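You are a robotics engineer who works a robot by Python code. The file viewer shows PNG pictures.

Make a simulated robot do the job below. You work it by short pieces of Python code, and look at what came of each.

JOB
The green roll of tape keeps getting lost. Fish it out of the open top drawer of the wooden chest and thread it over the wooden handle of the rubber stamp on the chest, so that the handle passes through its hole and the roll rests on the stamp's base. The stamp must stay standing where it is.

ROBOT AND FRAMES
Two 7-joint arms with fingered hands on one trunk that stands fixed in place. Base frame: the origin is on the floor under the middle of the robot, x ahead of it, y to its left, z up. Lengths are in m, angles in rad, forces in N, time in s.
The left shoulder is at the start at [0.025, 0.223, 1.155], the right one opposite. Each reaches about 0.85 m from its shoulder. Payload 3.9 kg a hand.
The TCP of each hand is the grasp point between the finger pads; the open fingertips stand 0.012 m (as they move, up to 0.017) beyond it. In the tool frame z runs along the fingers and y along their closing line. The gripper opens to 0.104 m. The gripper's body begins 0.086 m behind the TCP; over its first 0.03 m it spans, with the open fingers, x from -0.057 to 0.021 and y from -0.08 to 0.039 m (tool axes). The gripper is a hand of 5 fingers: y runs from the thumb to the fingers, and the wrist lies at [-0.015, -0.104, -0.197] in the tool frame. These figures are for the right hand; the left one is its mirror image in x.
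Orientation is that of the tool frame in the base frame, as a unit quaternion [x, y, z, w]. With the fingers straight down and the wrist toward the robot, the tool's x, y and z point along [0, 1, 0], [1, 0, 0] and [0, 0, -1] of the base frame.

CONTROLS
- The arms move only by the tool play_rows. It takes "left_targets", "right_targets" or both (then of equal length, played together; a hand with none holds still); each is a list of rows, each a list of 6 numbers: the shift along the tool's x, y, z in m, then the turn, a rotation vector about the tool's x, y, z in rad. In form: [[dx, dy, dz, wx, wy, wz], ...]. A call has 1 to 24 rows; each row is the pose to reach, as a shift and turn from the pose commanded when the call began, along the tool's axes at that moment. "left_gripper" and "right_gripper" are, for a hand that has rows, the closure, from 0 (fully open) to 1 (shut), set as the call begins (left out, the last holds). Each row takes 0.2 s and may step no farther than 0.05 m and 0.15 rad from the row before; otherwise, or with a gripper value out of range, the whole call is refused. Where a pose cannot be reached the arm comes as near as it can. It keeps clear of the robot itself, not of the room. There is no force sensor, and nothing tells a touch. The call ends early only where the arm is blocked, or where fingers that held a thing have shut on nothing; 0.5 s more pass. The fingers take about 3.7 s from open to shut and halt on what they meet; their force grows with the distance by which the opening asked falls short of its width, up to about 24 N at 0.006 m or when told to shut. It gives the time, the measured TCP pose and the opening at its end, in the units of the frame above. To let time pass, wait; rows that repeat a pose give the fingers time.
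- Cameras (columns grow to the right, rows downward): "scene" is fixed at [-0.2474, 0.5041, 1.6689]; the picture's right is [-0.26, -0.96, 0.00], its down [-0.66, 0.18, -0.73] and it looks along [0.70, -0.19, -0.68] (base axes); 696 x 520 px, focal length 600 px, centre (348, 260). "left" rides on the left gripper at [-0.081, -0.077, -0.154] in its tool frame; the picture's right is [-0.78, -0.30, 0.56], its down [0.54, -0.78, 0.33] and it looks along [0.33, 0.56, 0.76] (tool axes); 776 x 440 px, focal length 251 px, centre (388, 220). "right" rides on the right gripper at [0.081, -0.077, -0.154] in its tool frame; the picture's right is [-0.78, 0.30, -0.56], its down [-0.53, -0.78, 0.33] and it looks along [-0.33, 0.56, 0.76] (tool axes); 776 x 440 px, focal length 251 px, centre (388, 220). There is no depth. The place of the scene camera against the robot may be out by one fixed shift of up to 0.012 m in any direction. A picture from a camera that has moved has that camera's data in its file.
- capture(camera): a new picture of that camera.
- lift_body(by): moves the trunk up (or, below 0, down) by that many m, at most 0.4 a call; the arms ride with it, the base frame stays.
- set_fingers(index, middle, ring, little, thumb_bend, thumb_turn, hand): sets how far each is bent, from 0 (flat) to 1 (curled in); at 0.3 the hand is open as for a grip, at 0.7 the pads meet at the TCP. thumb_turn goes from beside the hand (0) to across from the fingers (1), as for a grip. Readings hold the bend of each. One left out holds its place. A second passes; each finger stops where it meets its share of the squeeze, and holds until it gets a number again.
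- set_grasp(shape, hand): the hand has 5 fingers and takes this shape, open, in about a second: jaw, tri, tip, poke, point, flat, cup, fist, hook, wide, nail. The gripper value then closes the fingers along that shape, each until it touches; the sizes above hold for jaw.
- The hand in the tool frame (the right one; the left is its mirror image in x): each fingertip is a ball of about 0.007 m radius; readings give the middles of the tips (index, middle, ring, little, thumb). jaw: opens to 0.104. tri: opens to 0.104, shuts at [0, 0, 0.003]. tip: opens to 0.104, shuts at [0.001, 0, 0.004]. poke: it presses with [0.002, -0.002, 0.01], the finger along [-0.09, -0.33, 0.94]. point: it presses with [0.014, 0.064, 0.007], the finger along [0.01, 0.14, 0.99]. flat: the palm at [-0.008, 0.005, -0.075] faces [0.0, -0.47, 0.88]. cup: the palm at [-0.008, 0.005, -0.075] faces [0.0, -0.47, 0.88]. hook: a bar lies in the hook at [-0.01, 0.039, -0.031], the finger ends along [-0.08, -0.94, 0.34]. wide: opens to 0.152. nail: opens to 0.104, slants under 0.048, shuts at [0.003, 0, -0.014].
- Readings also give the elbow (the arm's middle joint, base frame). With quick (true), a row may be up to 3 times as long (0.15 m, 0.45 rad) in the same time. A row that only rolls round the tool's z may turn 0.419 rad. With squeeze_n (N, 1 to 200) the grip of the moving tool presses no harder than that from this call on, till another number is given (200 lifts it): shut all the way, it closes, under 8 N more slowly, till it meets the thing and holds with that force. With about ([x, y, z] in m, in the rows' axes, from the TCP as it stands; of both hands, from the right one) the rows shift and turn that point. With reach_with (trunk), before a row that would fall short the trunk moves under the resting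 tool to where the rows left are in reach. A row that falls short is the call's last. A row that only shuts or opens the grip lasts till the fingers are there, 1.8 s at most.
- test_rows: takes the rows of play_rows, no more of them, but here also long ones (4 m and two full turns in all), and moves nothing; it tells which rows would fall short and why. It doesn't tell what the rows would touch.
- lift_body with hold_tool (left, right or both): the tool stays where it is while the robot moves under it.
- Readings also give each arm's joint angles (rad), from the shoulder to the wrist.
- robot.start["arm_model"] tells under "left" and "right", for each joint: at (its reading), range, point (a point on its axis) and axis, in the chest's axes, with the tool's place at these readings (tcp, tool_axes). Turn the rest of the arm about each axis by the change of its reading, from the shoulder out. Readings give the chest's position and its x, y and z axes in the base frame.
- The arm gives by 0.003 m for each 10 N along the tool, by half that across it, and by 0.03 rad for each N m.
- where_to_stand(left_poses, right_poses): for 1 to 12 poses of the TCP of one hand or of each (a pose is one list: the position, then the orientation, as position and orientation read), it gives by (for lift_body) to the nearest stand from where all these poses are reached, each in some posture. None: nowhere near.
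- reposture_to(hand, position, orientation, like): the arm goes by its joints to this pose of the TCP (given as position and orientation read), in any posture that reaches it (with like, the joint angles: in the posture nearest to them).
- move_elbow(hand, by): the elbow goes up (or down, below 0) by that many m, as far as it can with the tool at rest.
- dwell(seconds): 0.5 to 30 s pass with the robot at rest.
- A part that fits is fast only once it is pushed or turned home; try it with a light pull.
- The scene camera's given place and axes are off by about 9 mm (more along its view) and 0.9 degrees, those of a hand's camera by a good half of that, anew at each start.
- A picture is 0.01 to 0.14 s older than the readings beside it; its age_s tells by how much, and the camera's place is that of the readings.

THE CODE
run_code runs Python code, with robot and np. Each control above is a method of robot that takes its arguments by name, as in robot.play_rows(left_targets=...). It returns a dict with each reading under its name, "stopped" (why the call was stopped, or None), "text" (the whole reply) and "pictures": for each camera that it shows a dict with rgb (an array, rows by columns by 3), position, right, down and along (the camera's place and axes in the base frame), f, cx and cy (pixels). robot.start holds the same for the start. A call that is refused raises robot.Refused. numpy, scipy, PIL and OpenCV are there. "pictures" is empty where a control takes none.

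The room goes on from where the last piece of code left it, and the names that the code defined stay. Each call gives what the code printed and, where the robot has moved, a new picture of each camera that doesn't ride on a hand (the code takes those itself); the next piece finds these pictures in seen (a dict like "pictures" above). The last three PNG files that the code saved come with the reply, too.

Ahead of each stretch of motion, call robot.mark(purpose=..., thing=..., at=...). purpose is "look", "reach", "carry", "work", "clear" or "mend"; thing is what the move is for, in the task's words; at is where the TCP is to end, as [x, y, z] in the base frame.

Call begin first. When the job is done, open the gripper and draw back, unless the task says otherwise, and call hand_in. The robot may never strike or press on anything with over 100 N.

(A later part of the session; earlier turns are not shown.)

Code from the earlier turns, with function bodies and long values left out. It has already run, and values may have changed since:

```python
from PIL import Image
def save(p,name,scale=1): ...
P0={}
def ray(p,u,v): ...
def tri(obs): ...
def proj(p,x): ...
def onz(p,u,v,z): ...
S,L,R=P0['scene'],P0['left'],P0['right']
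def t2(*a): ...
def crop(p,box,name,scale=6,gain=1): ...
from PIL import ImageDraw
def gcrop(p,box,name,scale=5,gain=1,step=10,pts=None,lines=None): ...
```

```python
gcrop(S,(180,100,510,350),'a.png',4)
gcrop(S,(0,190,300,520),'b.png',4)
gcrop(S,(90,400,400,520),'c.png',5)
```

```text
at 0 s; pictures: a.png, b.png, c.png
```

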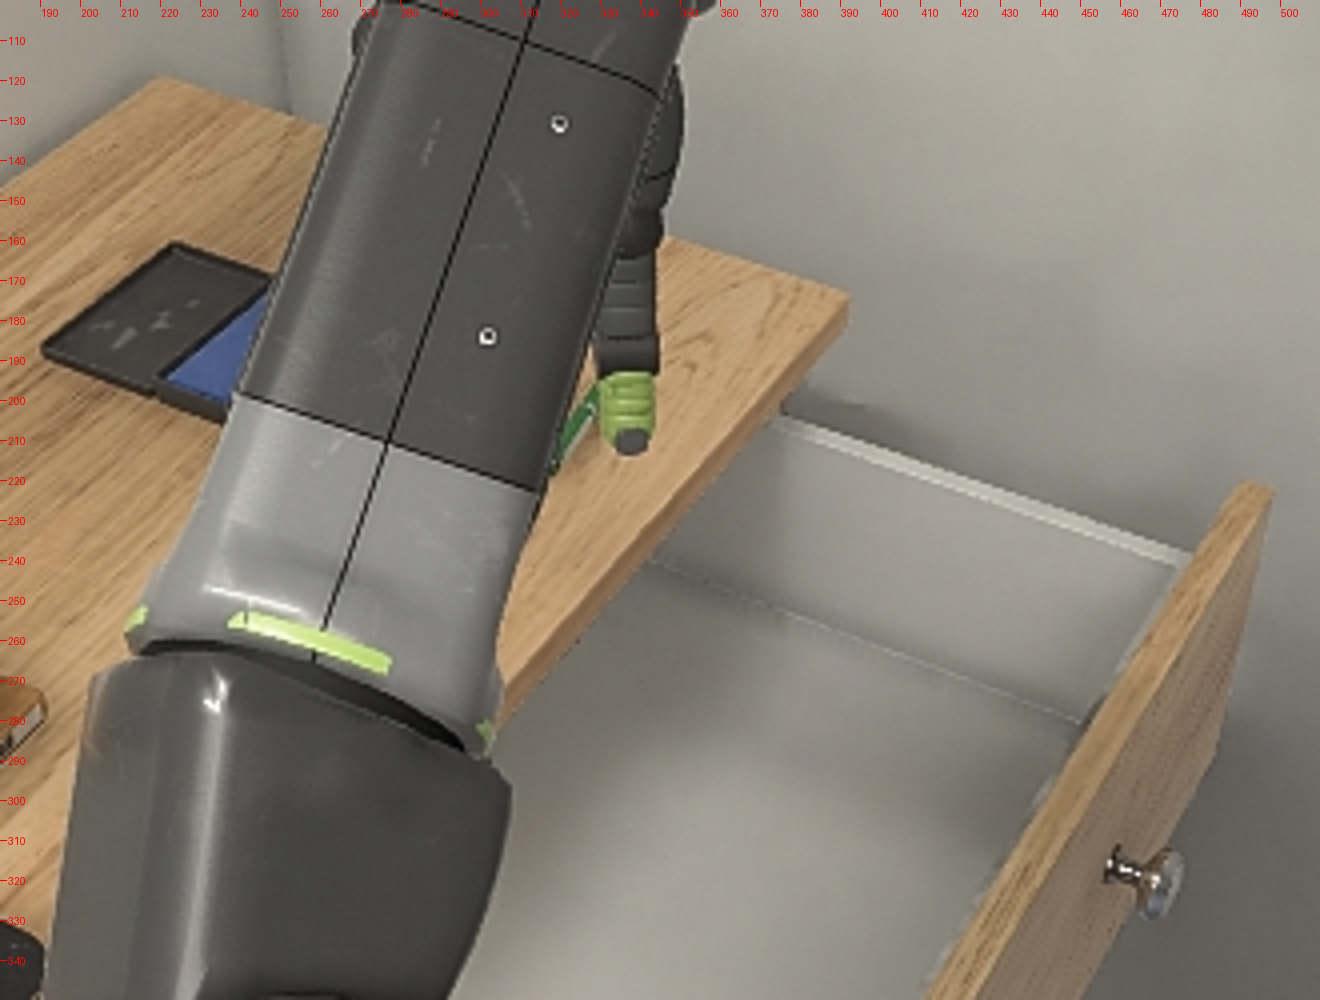

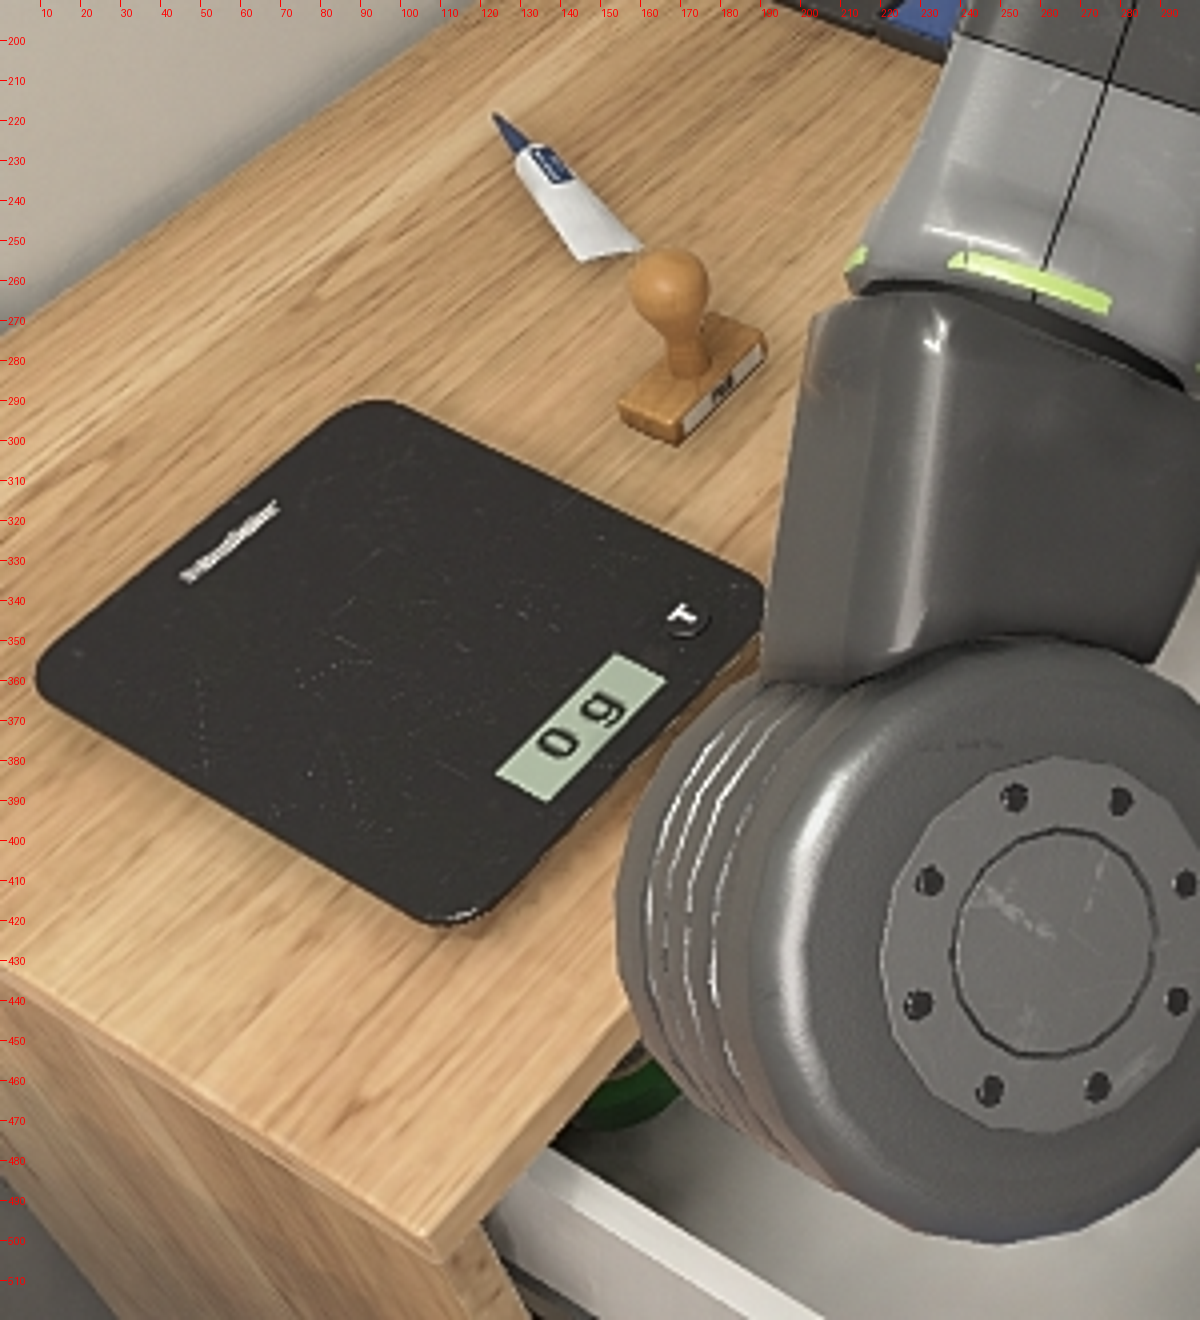

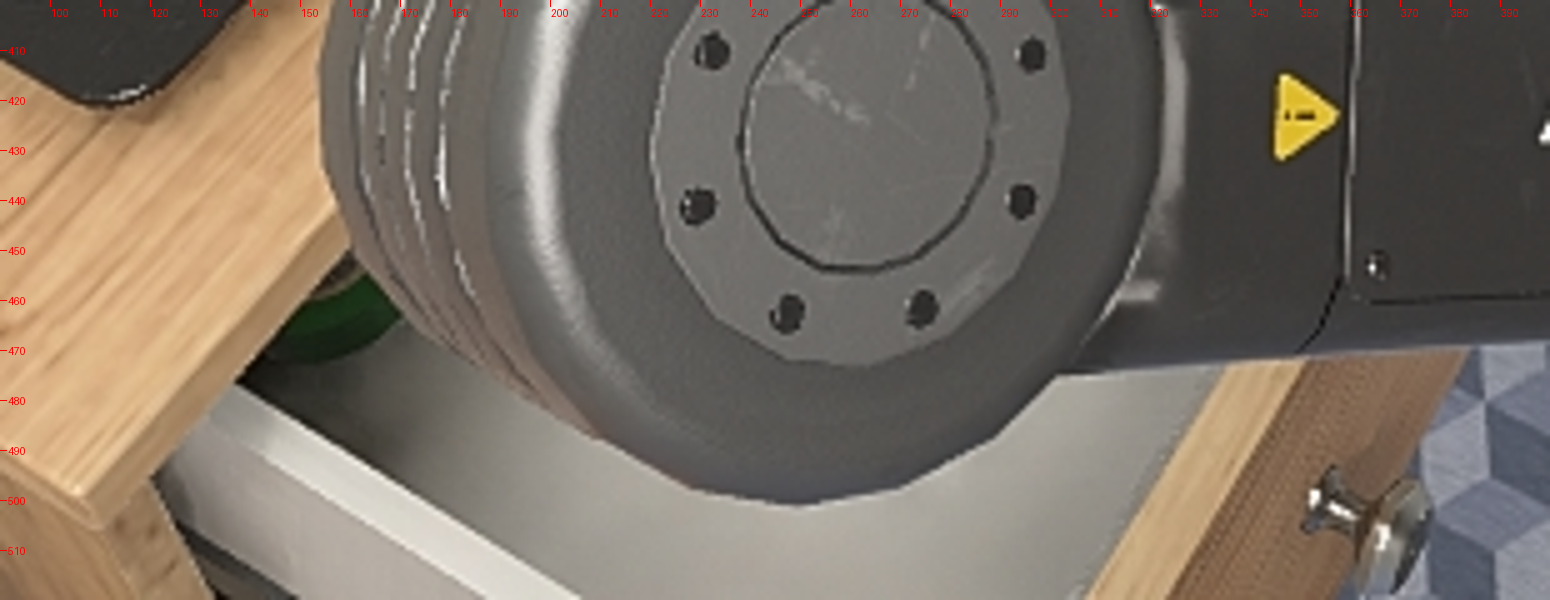

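```python
from scipy.optimize import least_squares
from scipy.spatial.transform import Rotation as Rot, Slerp
def corr(p,e):
    M=np.stack([p['right'],p['down'],p['along']],1)
    U,_,Vt=np.linalg.svd(M);M=U@Vt
    M2=M@Rot.from_rotvec(e[3:6]).as_matrix()
    q=dict(p);q['position']=p['position']+M@e[:3];q['right'],q['down'],q['along']=M2.T
    return q
PICS={'S':(S,'scene'),'L':(L,'left'),'R':(R,'right')}
names=dict(x0=.76,y0=.13,th=np.radians(45),H=.93,W=.8,D=.45,t=.02,no=-.25,ni=-.232,zf=.9,uf=.015,ur=.045,ul=.75,ws=.012,zs=.86,zb=.76)
# line: (axis, two other coords)
LINES={
'fu':lambda m:((0,0,m['H']),(1,0,0)),'fl':lambda m:((0,0,m['H']-m['t']),(1,0,0)),
're':lambda m:((0,0,m['H']),(0,1,0)),'le':lambda m:((m['W'],0,m['H']),(0,1,0)),'be':lambda m:((0,m['D'],m['H']),(1,0,0)),
'sri':lambda m:((m['ur'],0,m['zs']),(0,1,0)),'sro':lambda m:((m['ur']-m['ws'],0,m['zs']),(0,1,0)),'flr':lambda m:((m['ur'],0,m['zb']),(0,1,0)),
'sli':lambda m:((m['ul'],0,m['zs']),(0,1,0)),'slo':lambda m:((m['ul']+m['ws'],0,m['zs']),(0,1,0)),'fll':lambda m:((m['ul'],0,m['zb']),(0,1,0)),
'di':lambda m:((0,m['ni'],m['zf']),(1,0,0)),'do':lambda m:((0,m['no'],m['zf']),(1,0,0)),'dr':lambda m:((m['uf'],0,m['zf']),(0,1,0))}
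LO=[('S','fu',[(392,174),(156.5,441),(106,498)]),('S','fl',[(391.7,179),(160,449.5),(110,505.5),(342,239)]),('S','re',[(392,174),(220,118.7),(346.5,159)]),
('S','be',[(220,118.7),(0,274),(114,190),(180,147)]),('S','le',[(0,429.5),(106,498)]),('S','sri',[(372,206.5),(475,241.5)]),('S','sro',[(375,203),(478,238)]),('S','flr',[(342.5,240),(450,280.5)]),
('S','di',[(491,219.5),(411,350),(307,520),(336,472.5)]),('S','do',[(498.7,222.5),(351,472),(323,520)]),('S','dr',[(491,219.5),(498.7,222.5)]),('S','sli',[(137,476.5),(206.5,520)]),('S','slo',[(130,484),(188,520)]),
('L','fu',[(492.5,88),(406,362.5),(380,440)]),('L','fl',[(494.5,94),(439,270),(450,230),(407,369),(384.5,440)]),('L','re',[(492.5,88),(357,110)]),('L','be',[(357,110),(340,150)]),('L','le',[(263,355.5),(336.5,440)]),
('L','sri',[(486,125),(607,117)]),('L','sro',[(488,120.8),(615,111)]),('L','flr',[(477.5,152.8),(597.5,153.7)]),('L','di',[(622.5,84.5),(581,270),(542.5,440)]),('L','do',[(636,83),(596,270),(603,230),(561.5,427)]),('L','dr',[(622.5,84.5),(636,83)]),
('L','fll',[(402,397.5),(456,440)]),('L','sli',[(390,426.5),(405,440)]),
('R','fu',[(319,137.5),(0,126)]),('R','fl',[(316.5,143),(0,135)]),('R','re',[(319,137.5),(274,0)]),('R','sri',[(315.5,231)]),('R','sro',[(293,142.5),(320.3,230)]),('R','flr',[(269.5,142.5),(296.5,233)]),
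('R','di',[(338,227.3),(0,299)]),('R','do',[(340.3,233),(0,313)]),('R','dr',[(338,227.3),(340.3,233)])]
PO={'c1':([('L',410.7,185.7),('R',172.5,74.3)],0),'c2':([('L',439,189),('R',180.5,109)],0),'c3':([('L',420.7,243.2),('R',72.3,100.3)],0),'c4':([('L',393.5,236),('R',65.5,58.2)],0),
'tb1':([('S',145,255.5),('L',341.7,248.5)],None),'tb2':([('S',161,251.7),('L',350.3,241)],None),
'd1':([('S',123.7,383.2),('L',352.2,372.3)],None),'d2':([('S',136.5,390.3),('L',361,379)],None),
'p1':([('L',383,145.7),('R',224,30.8)],None),'p2':([('L',401.5,145),('R',230.7,54.7)],None),'p3':([('L',389.5,178.8),('R',168,41)],None),'p4':([('L',370.5,178),('R',163,16),('S',221,194.2)],None)}
def frame(m):
    n=np.array([np.cos(m['th']),np.sin(m['th']),0]);u=np.array([-n[1],n[0],0])
    return np.array([m['x0'],m['y0'],0]),np.stack([u,n,[0,0,1]],1)
CAMS=['scene','left','right']
EXTRA=[]
def fit():
    global M,E,C,PT,O,F
    keys=list(names);pk=list(PO)
    x0=np.concatenate([[names[k] for k in keys],np.zeros(18)]+[tri([(PICS[c][0],u,v) for c,u,v in PO[k][0]])[0] for k in pk])
    def unp(x):
        m=dict(zip(keys,x));e=dict(zip(CAMS,x[len(keys):len(keys)+18].reshape(3,6)));pt=dict(zip(pk,x[len(keys)+18:].reshape(-1,3)))
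        return m,e,pt,{k:corr(p,e[c]) for k,(p,c) in PICS.items()}
    def res(x):
        m,e,pt,c=unp(x);o,Fm=frame(m);r=[]
        for k,l,ps in LO:
            a,d=LINES[l](m);a=o+Fm@a;d=Fm@d;nn=np.cross(a-c[k]['position'],d)
            nc=np.array([nn@c[k]['right'],nn@c[k]['down'],nn@c[k]['along']])
            for u,v in ps: r.append((nc@[u-c[k]['cx'],v-c[k]['cy'],c[k]['f']])/np.hypot(*nc[:2])/0.6)
        for k in pk:
            for cc,u,v in PO[k][0]: r+=list((proj(c[cc],pt[k])-[u,v])/0.5)
            if PO[k][1] is not None: r.append((pt[k][2]-m['H']-PO[k][1])/0.0005)
        r.append((m['ur']-(m['W']-m['ul']))/0.002)
        for f in EXTRA: r+=list(f(m,c,pt))
        r+=list(e['scene']/[.008,.008,.01,.01,.01,.01])+list(e['left']/[.0035,.0035,.004,.006,.006,.006])+list(e['right']/[.0035,.0035,.004,.006,.006,.006])
        return np.array(r)
    s=least_squares(res,x0,loss='soft_l1',x_scale=0.01)
    M,E,PT,C=unp(s.x);O,F=frame(M)
    sd=np.sqrt(np.diag(np.linalg.pinv(s.jac.T@s.jac)))
    print('rms',np.sqrt(np.mean(s.fun**2)),'max',np.abs(s.fun).max())
    print({k:(round(float(M[k]),4),round(float(sd[i]),4)) for i,k in enumerate(keys)});print(E)
    return s
s=fit()
toC=lambda x:(np.array(x)-O)@F
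toB=lambda c:O+np.array(c)@F.T
for k in PT: print(k,toC(PT[k]))
for u,v in [(144,471),(152,472.8),(160,471),(166,467),(170,463.5)]: print('bottom',toC(onz(C['S'],u,v,M['zb'])))
for u,v in [(406.5,375),(411,373),(414,368),(414.7,364.7)]: print('bottomL',toC(onz(C['L'],u,v,M['zb'])))
for u,v in [(147,466.5),(155,466),(162,463.5),(166.5,460)]: print('top',toC(onz(C['S'],u,v,M['zb']+.019)))
for u,v in [(152,460),(158,458.5),(163,455)]: print('core',toC(onz(C['S'],u,v,M['zb']+.019)))
print('shoulder',toC([0.025,.223,1.155]),'tcp',toC(robot.start['left_position']),'scene',toC(C['S']['position']))
print('stamp',toC(onz(C['S'],172.5,280.5,M['H']+.018)))
```

```text
rms 0.7133802340867192 max 4.618390255691853
{'x0': (0.7386, 0.0087), 'y0': (0.1347, 0.0044), 'th': (0.7894, 0.0045), 'H': (0.9378, 0.0084), 'W': (0.8107, 0.0122), 'D': (0.4568, 0.0071), 't': (0.02, 0.0013), 'no': (-0.2419, 0.0037), 'ni': (-0.2248, 0.0035), 'zf': (0.91, 0.0091), 'uf': (0.0111, 0.0026), 'ur': (0.0556, 0.0016), 'ul': (0.755, 0.0114), 'ws': (0.0125, 0.0006), 'zs': (0.8809, 0.0092), 'zb': (0.7536, 0.0111)}
{'scene': array([-0.0082,  0.005 ,  0.0003,  0.0053,  0.0084, -0.0015]), 'left': array([ 0.0024, -0.002 ,  0.0003,  0.0028, -0.0003,  0.0003]), 'right': array([-0.0004, -0.0006, -0.0028,  0.0009, -0.0073, -0.0044])}
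c1 [0.2578 0.1274 0.9378]
c2 [0.2584 0.0499 0.9378]
c3 [0.3877 0.0497 0.9378]
c4 [0.3879 0.1271 0.9378]
tb1 [0.4568 0.2642 0.9468]
tb2 [0.4308 0.252  0.9404]
d1 [0.6803 0.092  0.9574]
d2 [0.6802 0.0679 0.9567]
p1 [0.1472 0.2644 0.9433]
p2 [0.1485 0.1956 0.9465]
p3 [0.2544 0.1799 0.9617]
p4 [0.2513 0.2555 0.9501]
bottom [0.7078 0.0887 0.7536]
bottom [0.7038 0.0753 0.7536]
bottom [0.6952 0.0662 0.7536]
bottom [0.6851 0.0625 0.7536]
bottom [0.6773 0.061  0.7536]
bottomL [0.7025 0.074  0.7536]
bottomL [0.6921 0.0639 0.7536]
bottomL [0.6776 0.0603 0.7536]
bottomL [0.6698 0.0612 0.7536]
top [0.7052 0.0792 0.7726]
top [0.6983 0.0687 0.7726]
top [0.6896 0.0619 0.7726]
top [0.6814 0.0598 0.7726]
core [0.6928 0.08   0.7726]
core [0.6861 0.0734 0.7726]
core [0.6775 0.0706 0.7726]
shoulder [ 0.5688 -0.4399  1.155 ] tcp [ 0.4569 -0.1159  1.2529] scene [ 0.967  -0.4266  1.6651]
stamp [0.4872 0.1719 0.9558]
at 0 s; pictures: none, as the robot has not moved
```

```python
st=robot.start
def pose(r,h='left'): return np.array(r[h+'_position'],float),Rot.from_quat(r[h+'_orientation'])
p0,R0=pose(st)
def toolpt(c,u,v,x,p=p0,Rr=R0):
    o,d=ray(c,u,v);o=Rr.inv().apply(o-p);d=Rr.inv().apply(d)
    return o+d*(x-o[0])/d[0],o,d
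W0=np.array([0.015,-0.104,-0.197]);AX=np.array([0,.602,.799])
for u,v in [(0,598),(50,585),(100,556),(150,548),(260,556),(310,507),(390,463),(468,418),(560,354),(600,347),(660,360),(710,377),(750,405),(428,810),(410,878),(480,762),(520,712),(565,618),(630,655),(700,682),(760,710),(835,728)]:
    q,o,d=toolpt(C['L'],u/2,v/2,0.005)
    nn=np.cross(d,AX);nn/=np.linalg.norm(nn)
    t=np.linalg.lstsq(np.stack([d,-AX],1),W0-o,rcond=None)[0]
    print((u,v),q,'r',round(abs((o-W0)@nn),4),'s',round(t[1],4))
tips=np.array(st['left_fingertips'])
gcrop(L,(280,160,440,380),'a.png',5,1.3,pts=proj(C['L'],p0+R0.apply(tips)))
pr,Rr=pose(st,'right')
gcrop(S,(520,0,696,150),'b.png',6,1.3,pts=proj(C['S'],pr+Rr.apply(np.array(st['right_fingertips']))))
gcrop(S,(250,0,470,230),'c.png',5,1.3,pts=proj(C['S'],np.vstack([p0+R0.apply(tips),p0+R0.apply(W0),L['position']])))
```

```text
(0, 598) [ 0.005  -0.0363 -0.1532] r 0.0294 s 0.0757
(50, 585) [ 0.005  -0.0346 -0.1506] r 0.0293 s 0.0789
(100, 556) [ 0.005  -0.0306 -0.1482] r 0.0309 s 0.0828
(150, 548) [ 0.005  -0.0289 -0.1447] r 0.0302 s 0.0867
(260, 556) [ 0.005  -0.0282 -0.1345] r 0.0249 s 0.0968
(310, 507) [ 0.005  -0.019  -0.1305] r 0.0297 s 0.1042
(390, 463) [ 0.005  -0.0067 -0.1209] r 0.0333 s 0.1174
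(468, 418) [ 0.005   0.011  -0.1075] r 0.0386 s 0.1341
(560, 354) [ 0.005   0.0499 -0.0816] r 0.0503 s 0.1589
(600, 347) [ 0.005   0.0649 -0.0648] r 0.0516 s 0.1747
(660, 360) [ 0.005   0.0794 -0.0328] r 0.0462 s 0.2132
(710, 377) [0.005  0.0909 0.0026] r 0.0365 s 0.2642
(750, 405) [0.005  0.0891 0.034 ] r 0.017 s 0.3183
(428, 810) [ 0.005  -0.0634 -0.1096] r 0.0216 s 0.0972
(410, 878) [ 0.005  -0.0705 -0.1111] r 0.0266 s 0.0904
(480, 762) [ 0.005  -0.0584 -0.1025] r 0.0219 s 0.1065
(520, 712) [ 0.005  -0.0516 -0.0957] r 0.0204 s 0.117
(565, 618) [ 0.005  -0.034  -0.0856] r 0.0119 s 0.1392
(630, 655) [ 0.005  -0.0416 -0.0694] r 0.0286 s 0.1425
(700, 682) [ 0.005  -0.0481 -0.0479] r 0.0452 s 0.1429
(760, 710) [ 0.005  -0.0561 -0.0259] r 0.0593 s 0.136
(835, 728) [ 0.005  -0.0642  0.012 ] r 0.0736 s 0.1254
at 0 s; pictures: a.png, b.png, c.png
```

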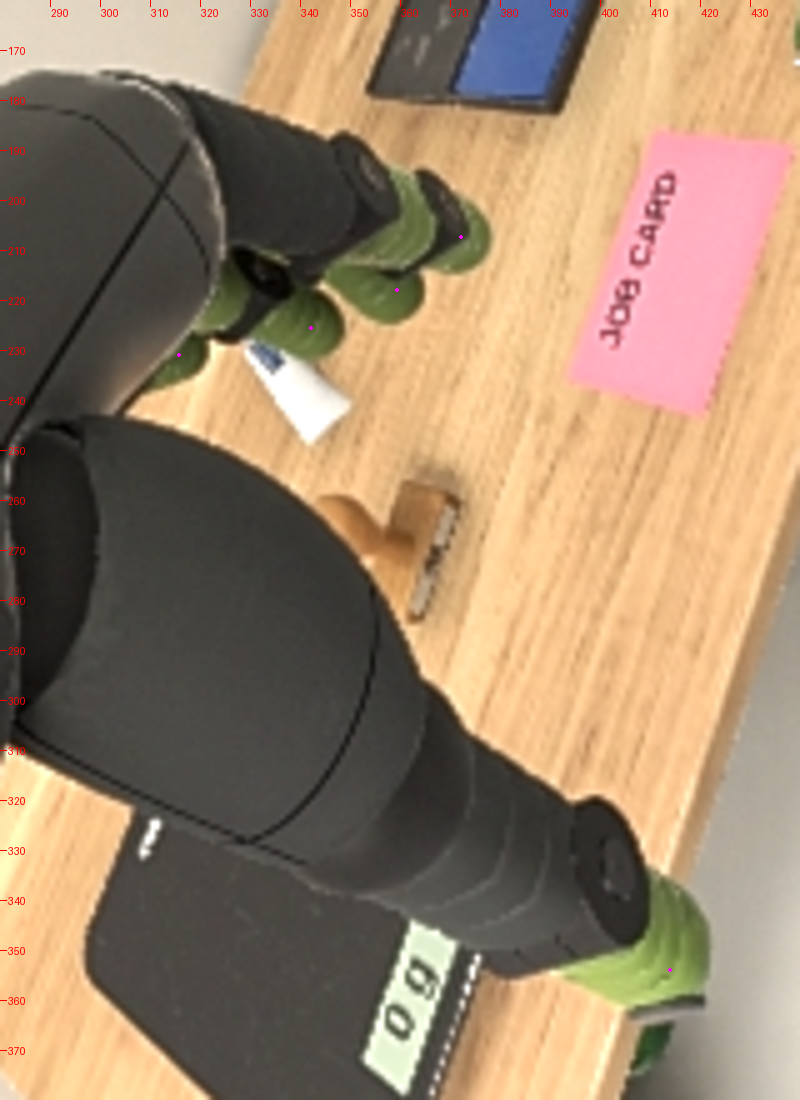

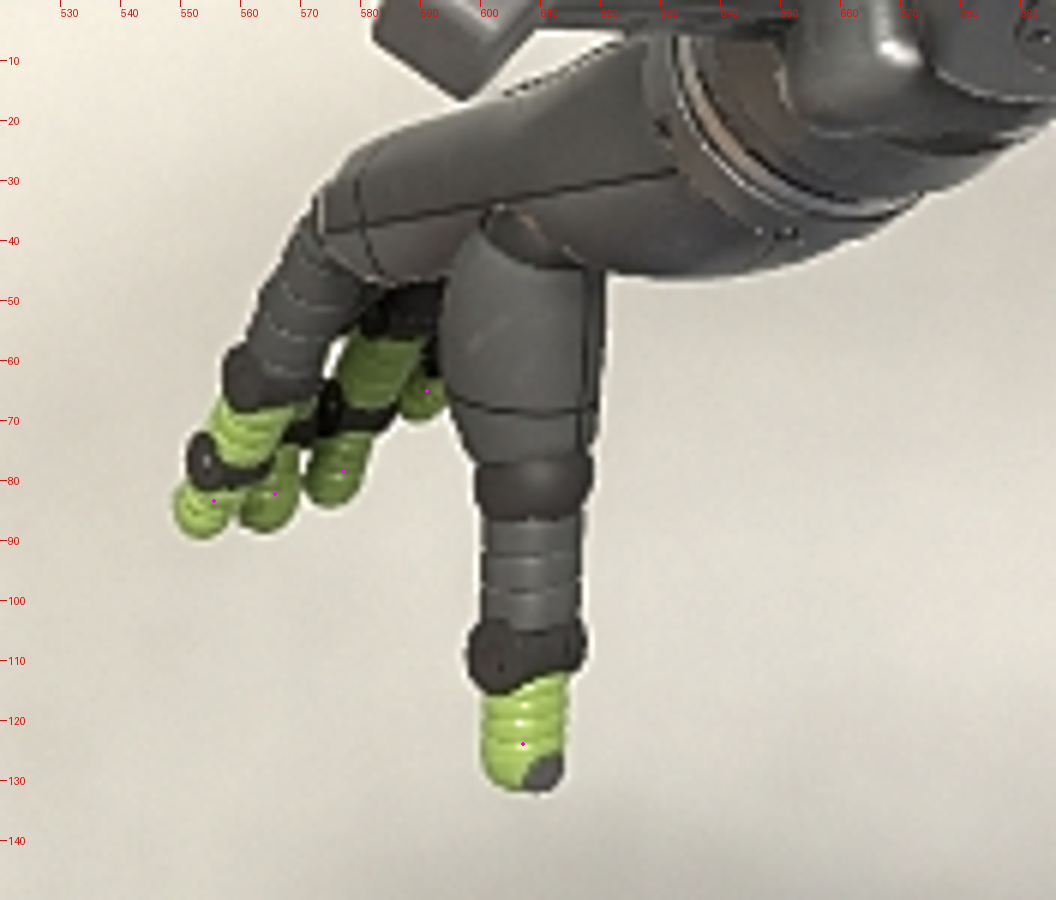

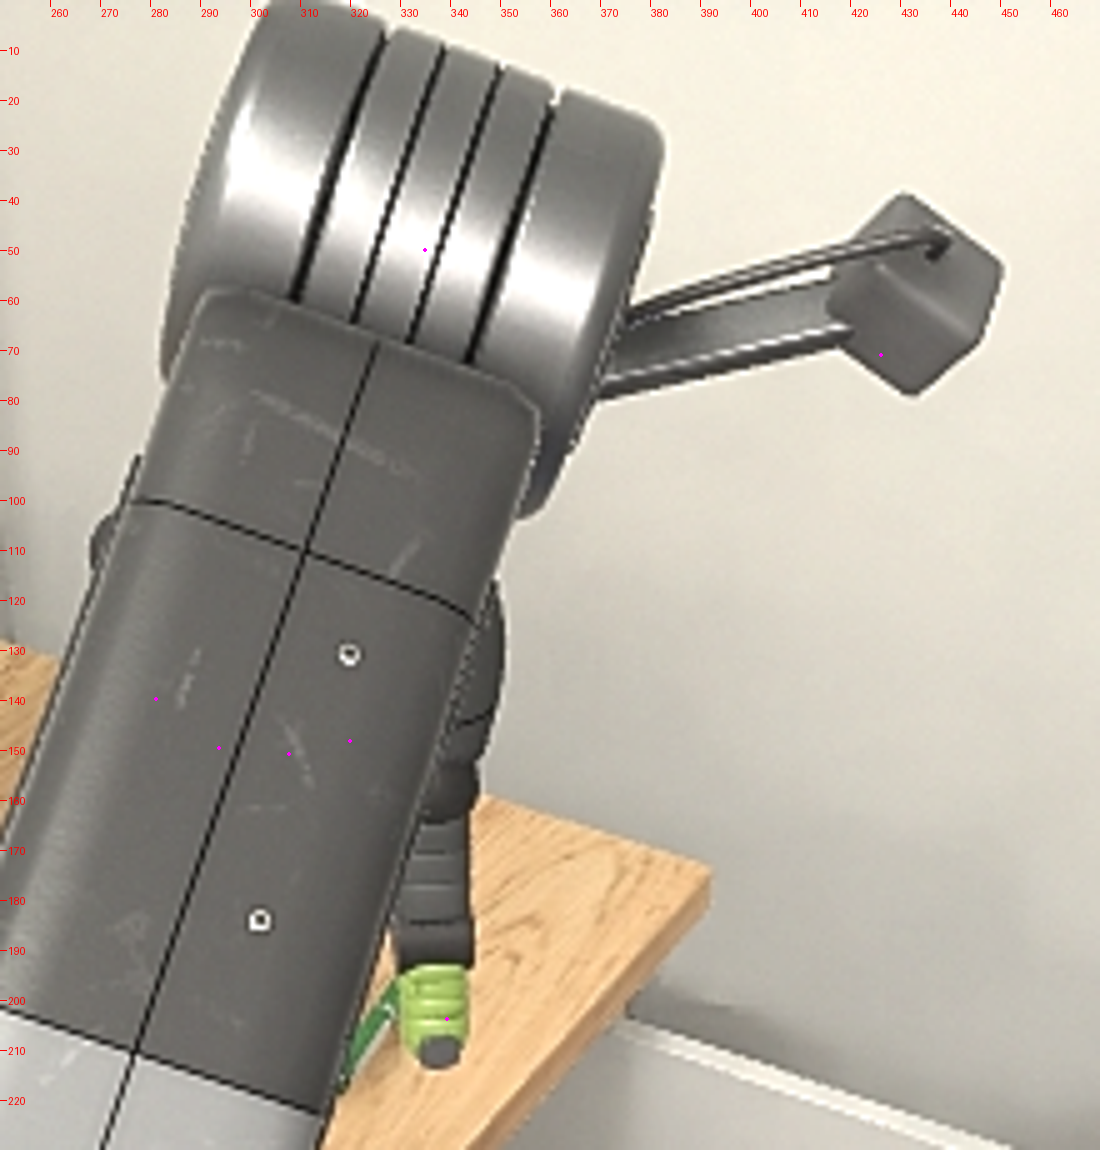

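```python
def ori(alpha,yaw=0,roll=0):
    # tool y along chest inward normal, tilted by alpha (fingers inward); yaw about vertical; roll: top of hand leans right
    u,n,z=F.T
    B=Rot.from_matrix(np.stack([u,n,-z],1))
    return Rot.from_rotvec(z*np.radians(yaw))*Rot.from_rotvec(n*np.radians(roll))*Rot.from_rotvec(-u*np.radians(alpha))*B
print(ori(20).as_matrix().T@F)
cmd=[p0.copy(),R0]
from scipy.interpolate import PchipInterpolator, CubicSpline
def path(wps,vmax=0.035,wmax=0.11,nmin=2,start=None,ease=0.3):
    s0=start or cmd
    P=np.array([s0[0]]+[w[0] for w in wps]);V=np.array([[0,0,0]]+[(w[1]*s0[1].inv()).as_rotvec() for w in wps])
    d=np.maximum(np.linalg.norm(np.diff(P,axis=0),axis=1)/vmax,np.linalg.norm(np.diff(V,axis=0),axis=1)/wmax)
    t=np.r_[0,np.cumsum(d)]
    f=PchipInterpolator(t,np.c_[toC(P),V])
    tt=np.linspace(0,t[-1],400);X=f(tt)
    ds=np.maximum(np.linalg.norm(np.diff(X[:,:3],axis=0),axis=1)/vmax,np.linalg.norm(np.diff(X[:,3:],axis=0),axis=1)/wmax)
    ss=np.r_[0,np.cumsum(ds)]
    N=max(nmin,int(np.ceil(ss[-1]/(1-ease))))
    g=np.linspace(0,1,401);vel=np.minimum(1,np.minimum(g,1-g)/ease);cs=np.r_[0,np.cumsum((vel[1:]+vel[:-1])/2)];cs/=cs[-1]
    X=f(np.interp(np.interp(np.arange(1,N+1)/N,g,cs)*ss[-1],ss,tt))
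    return [(toB(x[:3]),Rot.from_rotvec(x[3:])*s0[1]) for x in X]
def rows(ps):
    return [[float(a) for a in np.r_[cmd[1].inv().apply(p-cmd[0]),(cmd[1].inv()*r).as_rotvec()]] for p,r in ps]
LOG=[]
def report(r):
    global last
    last=r;LOG.append(r);p,q=pose(r)
    print('stopped',r['stopped'],'t',r['clock'],'tcpC',toC(p),'err',(p-cmd[0])@F,(q*cmd[1].inv()).as_rotvec()@F)
    print('elbowC',toC(r['left_elbow']),'q',r['left_joint angles'],'open',r['left_opening'],'bend',r['left_bend'],'chest',r['chest position'])
    print('tipsC\n',toC(p+q.apply(r['left_fingertips'])))
def go(ps,**k):
    r=robot.play_rows(left_targets=rows(ps),**k)
    cmd[0],cmd[1]=ps[-1][0].copy(),ps[-1][1]
    report(r)
    if r['stopped']: print(r['text'])
    return r
ps=path([(toB([0.60,-0.125,1.12]),ori(4,-14)),(toB([0.66,-0.125,0.96]),ori(6))],vmax=0.045)
print(len(ps));print(robot.test_rows(left_targets=rows(ps))['text'])
more=ps+[(toB([0.665,-0.11,0.87]),ori(6)),(toB([0.67,-0.03,0.80]),ori(18)),(toB([0.675,0.045,0.756]),ori(22)),(toB([0.63,-0.10,0.77]),ori(0)),(toB([0.63,-0.09,1.06]),ori(0)),(toB([0.487,0.172,1.06]),ori(0)),(toB([0.487,0.172,0.965]),ori(0))]
r=robot.test_rows(left_targets=rows(more));print(r)
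```

```text
[[ 1.     -0.      0.    ]
 [-0.      0.9397  0.342 ]
 [ 0.      0.342  -0.9397]]
13
left hand would fall short: row 9, 10, 11, 12, 13 (row 9: joint 4 at its end (1 is at the shoulder); short by 0.011 m and 0.017 rad; the last pose is in reach with the trunk moved by 0.1 m; with reach_with the robot looks for a place from which the rows are in reach)
left fingertips at the last pose, as now bent (base frame): [[0.228, 0.547, 0.965], [0.216, 0.56, 0.964], [0.205, 0.572, 0.968], [0.19, 0.579, 0.987], [0.141, 0.468, 0.953]]
{'stopped': None, 'text': 'left hand would fall short: row 9, 10, 11, 12, 13, 14 (row 9: joint 4 at its end (1 is at the shoulder); short by 0.011 m and 0.017 rad; another posture of the arm reaches the last pose; with reach_with the robot looks for a place from which the rows are in reach)\nleft fingertips at the last pose, as now bent (base frame): [[0.559, 0.636, 0.964], [0.548, 0.649, 0.963], [0.537, 0.662, 0.967], [0.524, 0.67, 0.986], [0.473, 0.557, 0.965]]', 'left hand would fall short': 'row 9, 10, 11, 12, 13, 14 (row 9: joint 4 at its end (1 is at the shoulder); short by 0.011 m and 0.017 rad; another posture of the arm reaches the last pose; with reach_with the robot looks for a place from which the rows are in reach)', 'left fingertips at the last pose, as now bent (base frame)': [[0.559, 0.636, 0.964], [0.548, 0.649, 0.963], [0.537, 0.662, 0.967], [0.524, 0.67, 0.986], [0.473, 0.557, 0.965]], 'pictures': {}}
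at 0 s; pictures: scene
```

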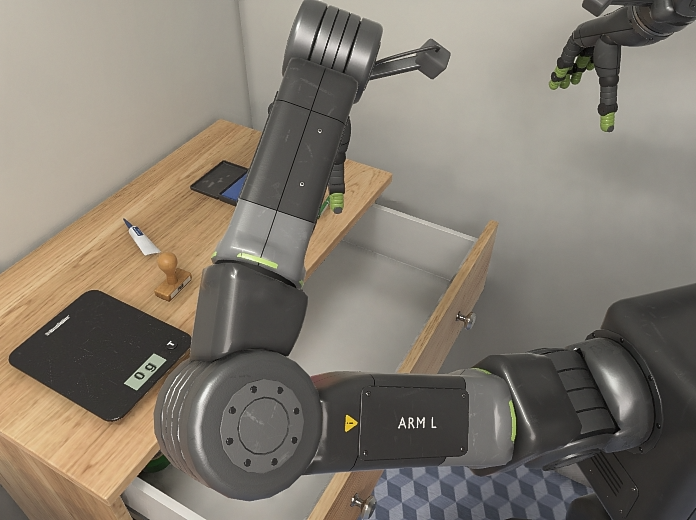

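```python
AM=st['arm_model']['left'];Q0=np.array(AM['at']);RNG=np.array(AM['range']);JP=np.array(AM['point']);JA=np.array(AM['axis']);JA/=np.linalg.norm(JA,axis=1)[:,None]
TA=Rot.from_matrix(np.array(AM['tool_axes']).T).as_matrix()
last=st
def fk(q,rd=None,dz=0):
    rd=rd or last
    Rm=np.array(rd['chest axes']).T;t=np.array(rd['chest position'])+[0,0,dz];pts=[]
    for i in range(7):
        pts.append(Rm@JP[i]+t)
        Ri=Rot.from_rotvec(JA[i]*(q[i]-Q0[i])).as_matrix()
        t=t+Rm@(JP[i]-Ri@JP[i]);Rm=Rm@Ri
    return Rm@AM['tcp']+t,Rot.from_matrix(Rm@TA),np.array(pts)
def ik(p,r,q,dz=0):
    q=np.array(q,float)
    for it in range(12):
        a,b,_=fk(q,dz=dz);e=np.r_[p-a,(r*b.inv()).as_rotvec()]
        if np.linalg.norm(e)<1e-5:break
        J=np.zeros((6,7))
        for i in range(7):
            d=q.copy();d[i]+=1e-5;a2,b2,_=fk(d,dz=dz);J[:,i]=np.r_[a2-a,(b2*b.inv()).as_rotvec()]/1e-5
        q+=np.linalg.pinv(J)@e
    return q
print(fk(Q0)[0],fk(Q0)[2][3])
def boxes():
    m=M
    return {'top':([0,0,m['H']-m['t']],[m['W'],m['D'],m['H']]),'front':([0,m['no'],.72],[m['W'],m['ni'],m['zf']]),'ifront':([0,m['ni'],.72],[m['ul'],m['ni']+.013,m['zs']]),
     'left':([m['ul'],m['ni'],.72],[m['ul']+m['ws'],.2,m['zs']]),'side':([m['ul']+.02,.015,0],[m['W'],.45,m['H']])}
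def sdist(P,b):
    d=np.maximum(np.array(b[0])-P,P-np.array(b[1]));return np.linalg.norm(np.maximum(d,0),axis=1)+np.minimum(d.max(1),0)
def handsph(tips):
    s=[(W0,.05),(W0+AX*.04,.04),(W0+AX*.08,.033),([-.085,-.083,-.163],.022),([-.04,-.07,-.15],.012),([.012,-.025,-.105],.03)]
    for x in (-.006,.018,.042): s+=[([x,0,-.093],.017),([x,.03,-.075],.017)]
    for i in range(4):
        a=np.array([tips[i][0],.04,-.065]);b=np.array(tips[i])
        for f in (0,.33,.66,1): s.append((a+(b-a)*f+np.array([0,.007,-.003])*(0<f<1),.008+.003*(f<1)))
    a=np.array([0,-.025,-.08]);b=np.array(tips[4])
    for f in (.2,.6,1): s.append((a+(b-a)*f,.017-.008*f))
    return np.array([x[0] for x in s],float),np.array([x[1] for x in s])
def check(ps,tips,q=None,dz=0,pr=True):
    q=np.array(last['left_joint angles']) if q is None else q
    sp,sr=handsph(tips)
    for p,r in ps:
        q=ik(p,r,q,dz);pts=fk(q,dz=dz)[2];P=toC(p+r.apply(sp))
        fa=toC(np.vstack([np.linspace(pts[4],pts[5],10),pts[3]]));fr=np.r_[np.linspace(.05,.038,10),.06]
        if pr: print(toC(p).round(3),'hand',{k:round(float((sdist(P,b)-sr).min()),3) for k,b in boxes().items()},'arm',round(min(float((sdist(fa,b)-fr).min()) for b in boxes().values()),3),'el',toC(pts[3]).round(2),'q',q.round(2))
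    return q
np.set_printoptions(linewidth=250)
ps=path([(toB([0.60,-0.10,1.13]),ori(0,-16)),(toB([0.665,-0.105,0.96]),ori(0))],vmax=0.045)
print(robot.test_rows(left_targets=rows(ps))['text'])
q=check(ps,tips)
htips=np.array([[-.006,.044,.009],[.011,.09,-.01],[.028,.089,-.013],[.045,.078,-.028],[-.045,.03,-.04]])
ps2=path([(toB([0.665,-0.115,0.86]),ori(2)),(toB([0.67,-0.06,0.80]),ori(14)),(toB([0.675,0.045,0.778]),ori(24))],start=ps[-1])
q=check(ps2,htips,q)
ps3=path([(toB([0.675,0.045,0.757]),ori(24)),(toB([0.65,-0.11,0.772]),ori(3))],start=ps2[-1])
q=check(ps3,htips,q)
```

```text
[0.3328 0.3726 1.2532] [0.0024 0.5182 1.2964]
every row is in reach
left fingertips at the last pose, as now bent (base frame): [[0.238, 0.565, 0.959], [0.227, 0.577, 0.958], [0.215, 0.59, 0.962], [0.202, 0.598, 0.981], [0.151, 0.486, 0.959]]
[ 0.461 -0.115  1.251] hand {'top': 0.309, 'front': 0.336, 'ifront': 0.362, 'left': 0.437, 'side': 0.439} arm 0.321 el [ 0.8  -0.25  1.29] q [ 0.35  1.98  0.46  1.92  1.95 -1.52  0.51]
[ 0.473 -0.113  1.245] hand {'top': 0.302, 'front': 0.33, 'ifront': 0.356, 'left': 0.426, 'side': 0.428} arm 0.308 el [ 0.8  -0.24  1.28] q [ 0.41  1.94  0.43  1.95  1.91 -1.56  0.55]
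[ 0.493 -0.111  1.234] hand {'top': 0.29, 'front': 0.319, 'ifront': 0.345, 'left': 0.407, 'side': 0.41} arm 0.283 el [ 0.81 -0.24  1.25] q [ 0.51  1.86  0.37  1.99  1.84 -1.64  0.6 ]
[ 0.52  -0.107  1.215] hand {'top': 0.27, 'front': 0.301, 'ifront': 0.327, 'left': 0.379, 'side': 0.379} arm 0.234 el [ 0.81 -0.22  1.2 ] q [ 0.7   1.7   0.28  2.05  1.71 -1.83  0.67]
[ 0.55  -0.103  1.19 ] hand {'top': 0.244, 'front': 0.276, 'ifront': 0.302, 'left': 0.345, 'side': 0.335} arm 0.157 el [ 0.75 -0.17  1.12] q [ 0.85  1.34  0.37  2.12  1.45 -2.25  0.69]
[ 0.579 -0.101  1.159] hand {'top': 0.213, 'front': 0.246, 'ifront': 0.272, 'left': 0.307, 'side': 0.288} arm 0.112 el [ 0.73 -0.16  1.07] q [ 0.69  1.18  0.63  2.19  1.26 -2.42  0.61]
[ 0.604 -0.1    1.123] hand {'top': 0.179, 'front': 0.212, 'ifront': 0.237, 'left': 0.266, 'side': 0.242} arm 0.067 el [ 0.72 -0.18  1.03] q [ 0.53  1.05  0.82  2.27  1.07 -2.5   0.5 ]
[ 0.625 -0.1    1.085] hand {'top': 0.142, 'front': 0.176, 'ifront': 0.2, 'left': 0.225, 'side': 0.198} arm 0.02 el [ 0.71 -0.2   0.98] q [ 0.37  0.94  0.98  2.33  0.91 -2.49  0.37]
[ 0.641 -0.101  1.045] hand {'top': 0.104, 'front': 0.139, 'ifront': 0.161, 'left': 0.181, 'side': 0.157} arm -0.025 el [ 0.71 -0.23  0.94] q [ 0.22  0.81  1.1   2.38  0.78 -2.42  0.27]
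[ 0.654 -0.102  1.009] hand {'top': 0.072, 'front': 0.106, 'ifront': 0.126, 'left': 0.141, 'side': 0.125} arm -0.033 el [ 0.71 -0.27  0.91] q [ 0.1   0.68  1.17  2.42  0.68 -2.32  0.2 ]
[ 0.66  -0.104  0.982] hand {'top': 0.052, 'front': 0.084, 'ifront': 0.101, 'left': 0.114, 'side': 0.106} arm -0.003 el [ 0.71 -0.3   0.89] q [ 0.03  0.59  1.19  2.43  0.62 -2.24  0.16]
[ 0.664 -0.105  0.965] hand {'top': 0.044, 'front': 0.072, 'ifront': 0.086, 'left': 0.098, 'side': 0.096} arm 0.015 el [ 0.7  -0.32  0.88] q [-0.01  0.53  1.2   2.44  0.59 -2.18  0.14]
[ 0.665 -0.105  0.96 ] hand {'top': 0.042, 'front': 0.068, 'ifront': 0.081, 'left': 0.093, 'side': 0.093} arm 0.013 el [ 0.7  -0.32  0.88] q [-0.02  0.51  1.2   2.44  0.57 -2.16  0.13]
[ 0.665 -0.106  0.955] hand {'top': 0.024, 'front': 0.142, 'ifront': 0.155, 'left': 0.099, 'side': 0.082} arm 0.013 el [ 0.7  -0.33  0.87] q [-0.03  0.49  1.2   2.44  0.57 -2.15  0.12]
[ 0.665 -0.109  0.941] hand {'top': 0.015, 'front': 0.129, 'ifront': 0.144, 'left': 0.088, 'side': 0.078} arm 0.014 el [ 0.7  -0.35  0.87] q [-0.06  0.44  1.21  2.45  0.55 -2.1   0.1 ]
[ 0.665 -0.113  0.917] hand {'top': 0.015, 'front': 0.11, 'ifront': 0.122, 'left': 0.071, 'side': 0.074} arm 0.026 el [ 0.69 -0.38  0.85] q [-0.1   0.35  1.2   2.46  0.52 -2.    0.06]
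[ 0.665 -0.115  0.884] hand {'top': 0.024, 'front': 0.084, 'ifront': 0.095, 'left': 0.047, 'side': 0.075} arm 0.037 el [ 0.67 -0.41  0.84] q [-0.15  0.23  1.18  2.44  0.47 -1.85  0.01]
[ 0.665 -0.113  0.849] hand {'top': 0.036, 'front': 0.052, 'ifront': 0.069, 'left': 0.036, 'side': 0.075} arm 0.037 el [ 0.66 -0.45  0.84] q [-0.19  0.11  1.16  2.41  0.43 -1.67 -0.05]
[ 0.667 -0.092  0.821] hand {'top': 0.04, 'front': 0.031, 'ifront': 0.046, 'left': 0.032, 'side': 0.063} arm 0.02 el [ 0.64 -0.47  0.83] q [-0.19  0.02  1.14  2.33  0.4  -1.44 -0.12]
[ 0.67  -0.063  0.802] hand {'top': 0.04, 'front': 0.011, 'ifront': 0.03, 'left': 0.026, 'side': 0.052} arm -0.006 el [ 0.63 -0.48  0.83] q [-0.18 -0.01  1.12  2.22  0.4  -1.24 -0.18]
[ 0.672 -0.031  0.789] hand {'top': 0.037, 'front': -0.0, 'ifront': 0.018, 'left': 0.024, 'side': 0.047} arm -0.032 el [ 0.62 -0.46  0.83] q [-0.14  0.01  1.1   2.11  0.4  -1.09 -0.22]
[0.673 0.002 0.782] hand {'top': 0.038, 'front': 0.012, 'ifront': 0.016, 'left': 0.023, 'side': 0.044} arm -0.045 el [ 0.62 -0.44  0.83] q [-0.1   0.04  1.09  2.01  0.4  -0.98 -0.25]
[0.674 0.026 0.779] hand {'top': 0.034, 'front': 0.029, 'ifront': 0.026, 'left': 0.022, 'side': 0.042} arm -0.049 el [ 0.62 -0.43  0.83] q [-0.06  0.08  1.08  1.93  0.4  -0.92 -0.27]
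[0.675 0.04  0.778] hand {'top': 0.029, 'front': 0.041, 'ifront': 0.035, 'left': 0.021, 'side': 0.041} arm -0.047 el [ 0.62 -0.42  0.83] q [-0.04  0.11  1.07  1.88  0.4  -0.89 -0.28]
[0.675 0.045 0.778] hand {'top': 0.028, 'front': 0.045, 'ifront': 0.039, 'left': 0.021, 'side': 0.041} arm -0.051 el [ 0.62 -0.41  0.83] q [-0.03  0.12  1.07  1.86  0.4  -0.88 -0.28]
[0.675 0.045 0.771] hand {'top': 0.034, 'front': 0.045, 'ifront': 0.036, 'left': 0.021, 'side': 0.041} arm -0.051 el [ 0.62 -0.41  0.83] q [-0.04  0.11  1.07  1.85  0.4  -0.86 -0.29]
[0.674 0.039 0.757] hand {'top': 0.048, 'front': 0.041, 'ifront': 0.03, 'left': 0.018, 'side': 0.042} arm -0.049 el [ 0.62 -0.42  0.83] q [-0.05  0.09  1.06  1.83  0.41 -0.84 -0.3 ]
[0.669 0.009 0.759] hand {'top': 0.054, 'front': 0.021, 'ifront': 0.015, 'left': 0.027, 'side': 0.047} arm -0.047 el [ 0.62 -0.44  0.83] q [-0.07  0.05  1.07  1.93  0.38 -0.96 -0.26]
[ 0.664 -0.022  0.761] hand {'top': 0.061, 'front': 0.003, 'ifront': 0.008, 'left': 0.032, 'side': 0.055} arm -0.048 el [ 0.61 -0.45  0.83] q [-0.1   0.01  1.07  2.03  0.35 -1.07 -0.23]
[ 0.659 -0.054  0.764] hand {'top': 0.066, 'front': -0.007, 'ifront': 0.011, 'left': 0.037, 'side': 0.06} arm -0.031 el [ 0.61 -0.47  0.83] q [-0.13 -0.02  1.07  2.12  0.33 -1.19 -0.2 ]
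[ 0.654 -0.084  0.768] hand {'top': 0.078, 'front': -0.005, 'ifront': 0.012, 'left': 0.042, 'side': 0.071} arm -0.018 el [ 0.61 -0.48  0.83] q [-0.16 -0.05  1.07  2.2   0.32 -1.3  -0.18]
[ 0.651 -0.104  0.771] hand {'top': 0.088, 'front': -0.003, 'ifront': 0.012, 'left': 0.045, 'side': 0.082} arm -0.006 el [ 0.61 -0.49  0.83] q [-0.18 -0.07  1.07  2.26  0.32 -1.37 -0.16]
[ 0.65  -0.11   0.772] hand {'top': 0.091, 'front': -0.005, 'ifront': 0.011, 'left': 0.046, 'side': 0.086} arm -0.002 el [ 0.61 -0.49  0.83] q [-0.19 -0.08  1.07  2.27  0.32 -1.39 -0.16]
at 0 s; pictures: scene
```

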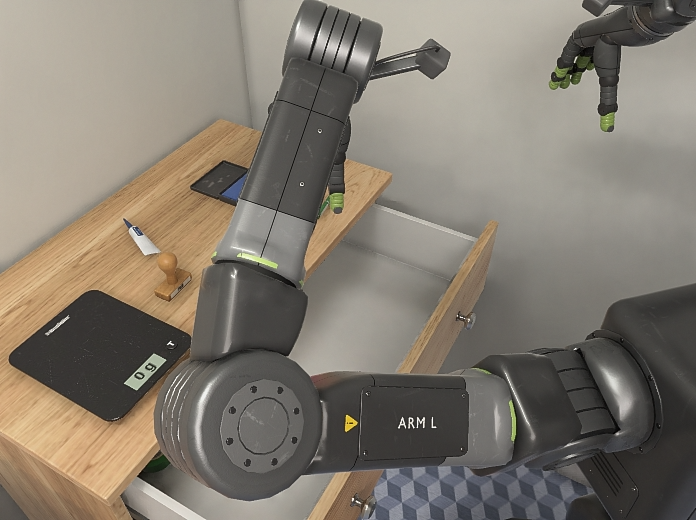

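```python
def ikz(p,r,q,ez,dz=0):
    def f(q):
        a,b,pts=fk(q,dz=dz);return np.r_[p-a,(r*b.inv()).as_rotvec()*.3,(pts[3][2]-ez)*.05]
    return least_squares(f,q).x
def armclr(q,dz=0):
    pts=fk(q,dz=dz)[2];fa=toC(np.vstack([np.linspace(pts[4],pts[5],10),pts[3]]));fr=np.r_[np.linspace(.05,.038,10),.06]
    return round(min(float((sdist(fa,b)-fr).min()) for b in boxes().values()),3),toC(pts[3]).round(3)
for nm,c,al in [('mouth',[0.665,-0.105,0.96],0),('mid',[.67,-.05,.80],12),('deep',[0.675,0.045,0.757],22),('grasp',[0.65,-.05,0.768],0),('up',[0.62,-.08,1.02],0),('stamp',[.487,.172,.97],0)]:
    print(nm);q=Q0.copy()
    for p,r in path([(toB(c),ori(al))]): q=ikz(p,r,q,1.25)
    for ez in [1.35,1.3,1.25,1.2,1.15,1.1,1.05,1.0]:
        q=ikz(toB(c),ori(al),q,ez);print(ez,q.round(2),armclr(q))
```

```text
mouth
1.35 [ 0.73  2.48 -1.27  2.44  0.91 -0.56  1.48] (0.21, array([ 0.828, -0.391,  1.35 ]))
1.3 [ 0.97  2.43 -1.34  2.44  1.01 -0.73  1.28] (0.21, array([ 0.861, -0.406,  1.3  ]))
1.25 [ 1.2   2.39 -1.41  2.44  1.06 -0.89  1.15] (0.21, array([ 0.882, -0.415,  1.25 ]))
1.2 [ 1.42  2.37 -1.48  2.44  1.07 -1.04  1.05] (0.21, array([ 0.893, -0.42 ,  1.2  ]))
1.15 [ 1.64  2.36 -1.56  2.44  1.06 -1.19  0.96] (0.203, array([ 0.897, -0.421,  1.15 ]))
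1.1 [ 1.86  2.37 -1.64  2.44  1.05 -1.34  0.87] (0.18, array([ 0.892, -0.418,  1.1  ]))
1.05 [ 2.09  2.39 -1.72  2.44  1.01 -1.49  0.78] (0.148, array([ 0.879, -0.411,  1.05 ]))
1.0 [ 2.32  2.42 -1.79  2.44  0.96 -1.65  0.68] (0.113, array([ 0.856, -0.399,  1.   ]))
mid
1.35 [-0.58  2.12 -0.87  2.18 -0.39 -1.02  3.05] (0.031, array([ 0.699, -0.163,  1.273]))
1.3 [-0.58  2.11 -0.87  2.18 -0.39 -1.02  3.05] (0.031, array([ 0.699, -0.163,  1.272]))
1.25 [-1.02  2.39 -0.75  2.18 -0.4  -1.18  3.48] (0.031, array([ 0.587, -0.126,  1.25 ]))
1.2 [-1.3   2.62 -0.78  2.18 -0.36 -1.31  3.82] (0.031, array([ 0.499, -0.122,  1.2  ]))
1.15 [-1.49  2.78 -0.85  2.18 -0.3  -1.39  4.06] (0.031, array([ 0.447, -0.135,  1.15 ]))
1.1 [-1.65  2.91 -0.92  2.18 -0.24 -1.45  4.28] (0.031, array([ 0.413, -0.156,  1.1  ]))
1.05 [-1.81  3.02 -1.01  2.18 -0.17 -1.49  4.48] (0.031, array([ 0.393, -0.183,  1.05 ]))
1.0 [-1.98  3.11 -1.12  2.18 -0.09 -1.52  4.68] (0.028, array([ 0.384, -0.216,  1.   ]))
deep
1.35 [-1.02  2.03 -0.45  1.81 -0.36 -1.05  3.13] (0.03, array([ 0.686, -0.137,  1.204]))
1.3 [-1.02  2.03 -0.45  1.81 -0.36 -1.05  3.13] (0.03, array([ 0.686, -0.137,  1.204]))
1.25 [-1.02  2.03 -0.45  1.81 -0.36 -1.05  3.13] (0.03, array([ 0.686, -0.137,  1.204]))
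1.2 [-1.15  2.17 -0.47  1.81 -0.33 -1.11  3.3 ] (0.03, array([ 0.642, -0.123,  1.2  ]))
1.15 [-1.47  2.54 -0.62  1.81 -0.18 -1.23  3.79] (0.03, array([ 0.518, -0.115,  1.15 ]))
1.1 [-1.65  2.74 -0.75  1.81 -0.08 -1.27  4.08] (0.03, array([ 0.462, -0.134,  1.1  ]))
1.05 [-1.81  2.88 -0.88  1.81  0.01 -1.27  4.32] (0.03, array([ 0.429, -0.162,  1.05 ]))
1.0 [-1.98  3.   -1.02  1.81  0.1  -1.26  4.54] (0.03, array([ 0.412, -0.196,  1.   ]))
grasp
1.35 [-0.73  2.18 -0.69  2.08 -0.29 -0.73  3.1 ] (0.052, array([ 0.667, -0.148,  1.268]))
1.3 [-0.73  2.18 -0.69  2.08 -0.29 -0.73  3.1 ] (0.052, array([ 0.667, -0.148,  1.268]))
1.25 [-0.2   1.94 -0.93  2.08 -0.04 -0.67  2.54] (0.052, array([ 0.762, -0.192,  1.25 ]))
1.2 [ 0.85  1.84 -1.72  2.08  0.22 -0.7   1.97] (0.052, array([ 0.832, -0.248,  1.2  ]))
1.15 [ 1.54  1.94 -2.22  2.08  0.35 -0.77  1.61] (0.052, array([ 0.862, -0.292,  1.15 ]))
1.1 [ 1.9   2.08 -2.4   2.08  0.43 -0.85  1.34] (0.047, array([ 0.873, -0.328,  1.1  ]))
1.05 [ 2.12  2.22 -2.46  2.08  0.48 -0.94  1.1 ] (0.035, array([ 0.87 , -0.361,  1.05 ]))
1.0 [ 2.3   2.37 -2.47  2.08  0.49 -1.04  0.89] (0.019, array([ 0.855, -0.388,  1.   ]))
up
1.35 [ 0.72  2.44 -0.94  2.38  1.31 -0.76  1.29] (0.272, array([ 0.825, -0.379,  1.35 ]))
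1.3 [ 0.93  2.34 -0.98  2.38  1.3  -0.95  1.22] (0.272, array([ 0.856, -0.375,  1.3  ]))
1.25 [ 1.15  2.25 -1.07  2.38  1.27 -1.12  1.16] (0.272, array([ 0.874, -0.367,  1.25 ]))
1.2 [ 1.4   2.18 -1.18  2.38  1.24 -1.29  1.1 ] (0.253, array([ 0.883, -0.357,  1.2  ]))
1.15 [ 1.68  2.13 -1.34  2.38  1.2  -1.45  1.04] (0.211, array([ 0.883, -0.345,  1.15 ]))
1.1 [ 2.    2.1  -1.53  2.38  1.15 -1.62  0.97] (0.159, array([ 0.874, -0.33 ,  1.1  ]))
1.05 [ 2.35  2.11 -1.74  2.38  1.08 -1.79  0.88] (0.102, array([ 0.853, -0.312,  1.05 ]))
1.0 [ 2.72  2.17 -1.95  2.38  0.97 -1.98  0.76] (0.042, array([ 0.818, -0.29 ,  1.   ]))
stamp
1.35 [-0.72  2.65 -0.45  1.38  2.81 -0.25  0.43] (0.191, array([ 0.534, -0.175,  1.345]))
1.3 [-1.01  2.98 -0.94  1.38  4.46 -0.51 -0.74] (0.192, array([ 0.414, -0.19 ,  1.3  ]))
1.25 [-1.2   3.09 -1.19  1.38  4.76 -0.74 -0.78] (0.192, array([ 0.374, -0.194,  1.25 ]))
1.2 [-1.37  3.13 -1.42  1.38  4.95 -0.93 -0.74] (0.192, array([ 0.355, -0.195,  1.2  ]))
1.15 [-1.53  3.14 -1.63  1.38  5.12 -1.1  -0.67] (0.18, array([ 0.351, -0.194,  1.15 ]))
1.1 [-1.7   3.11 -1.85  1.38  5.3  -1.26 -0.58] (0.133, array([ 0.36 , -0.192,  1.1  ]))
1.05 [-1.87  3.04 -2.08  1.38  5.5  -1.42 -0.45] (0.085, array([ 0.387, -0.187,  1.05 ]))
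1.0 [-2.08  2.88 -2.38  1.38  5.8  -1.58 -0.23] (0.041, array([ 0.443, -0.178,  1.   ]))
at 0 s; pictures: none, as the robot has not moved
```

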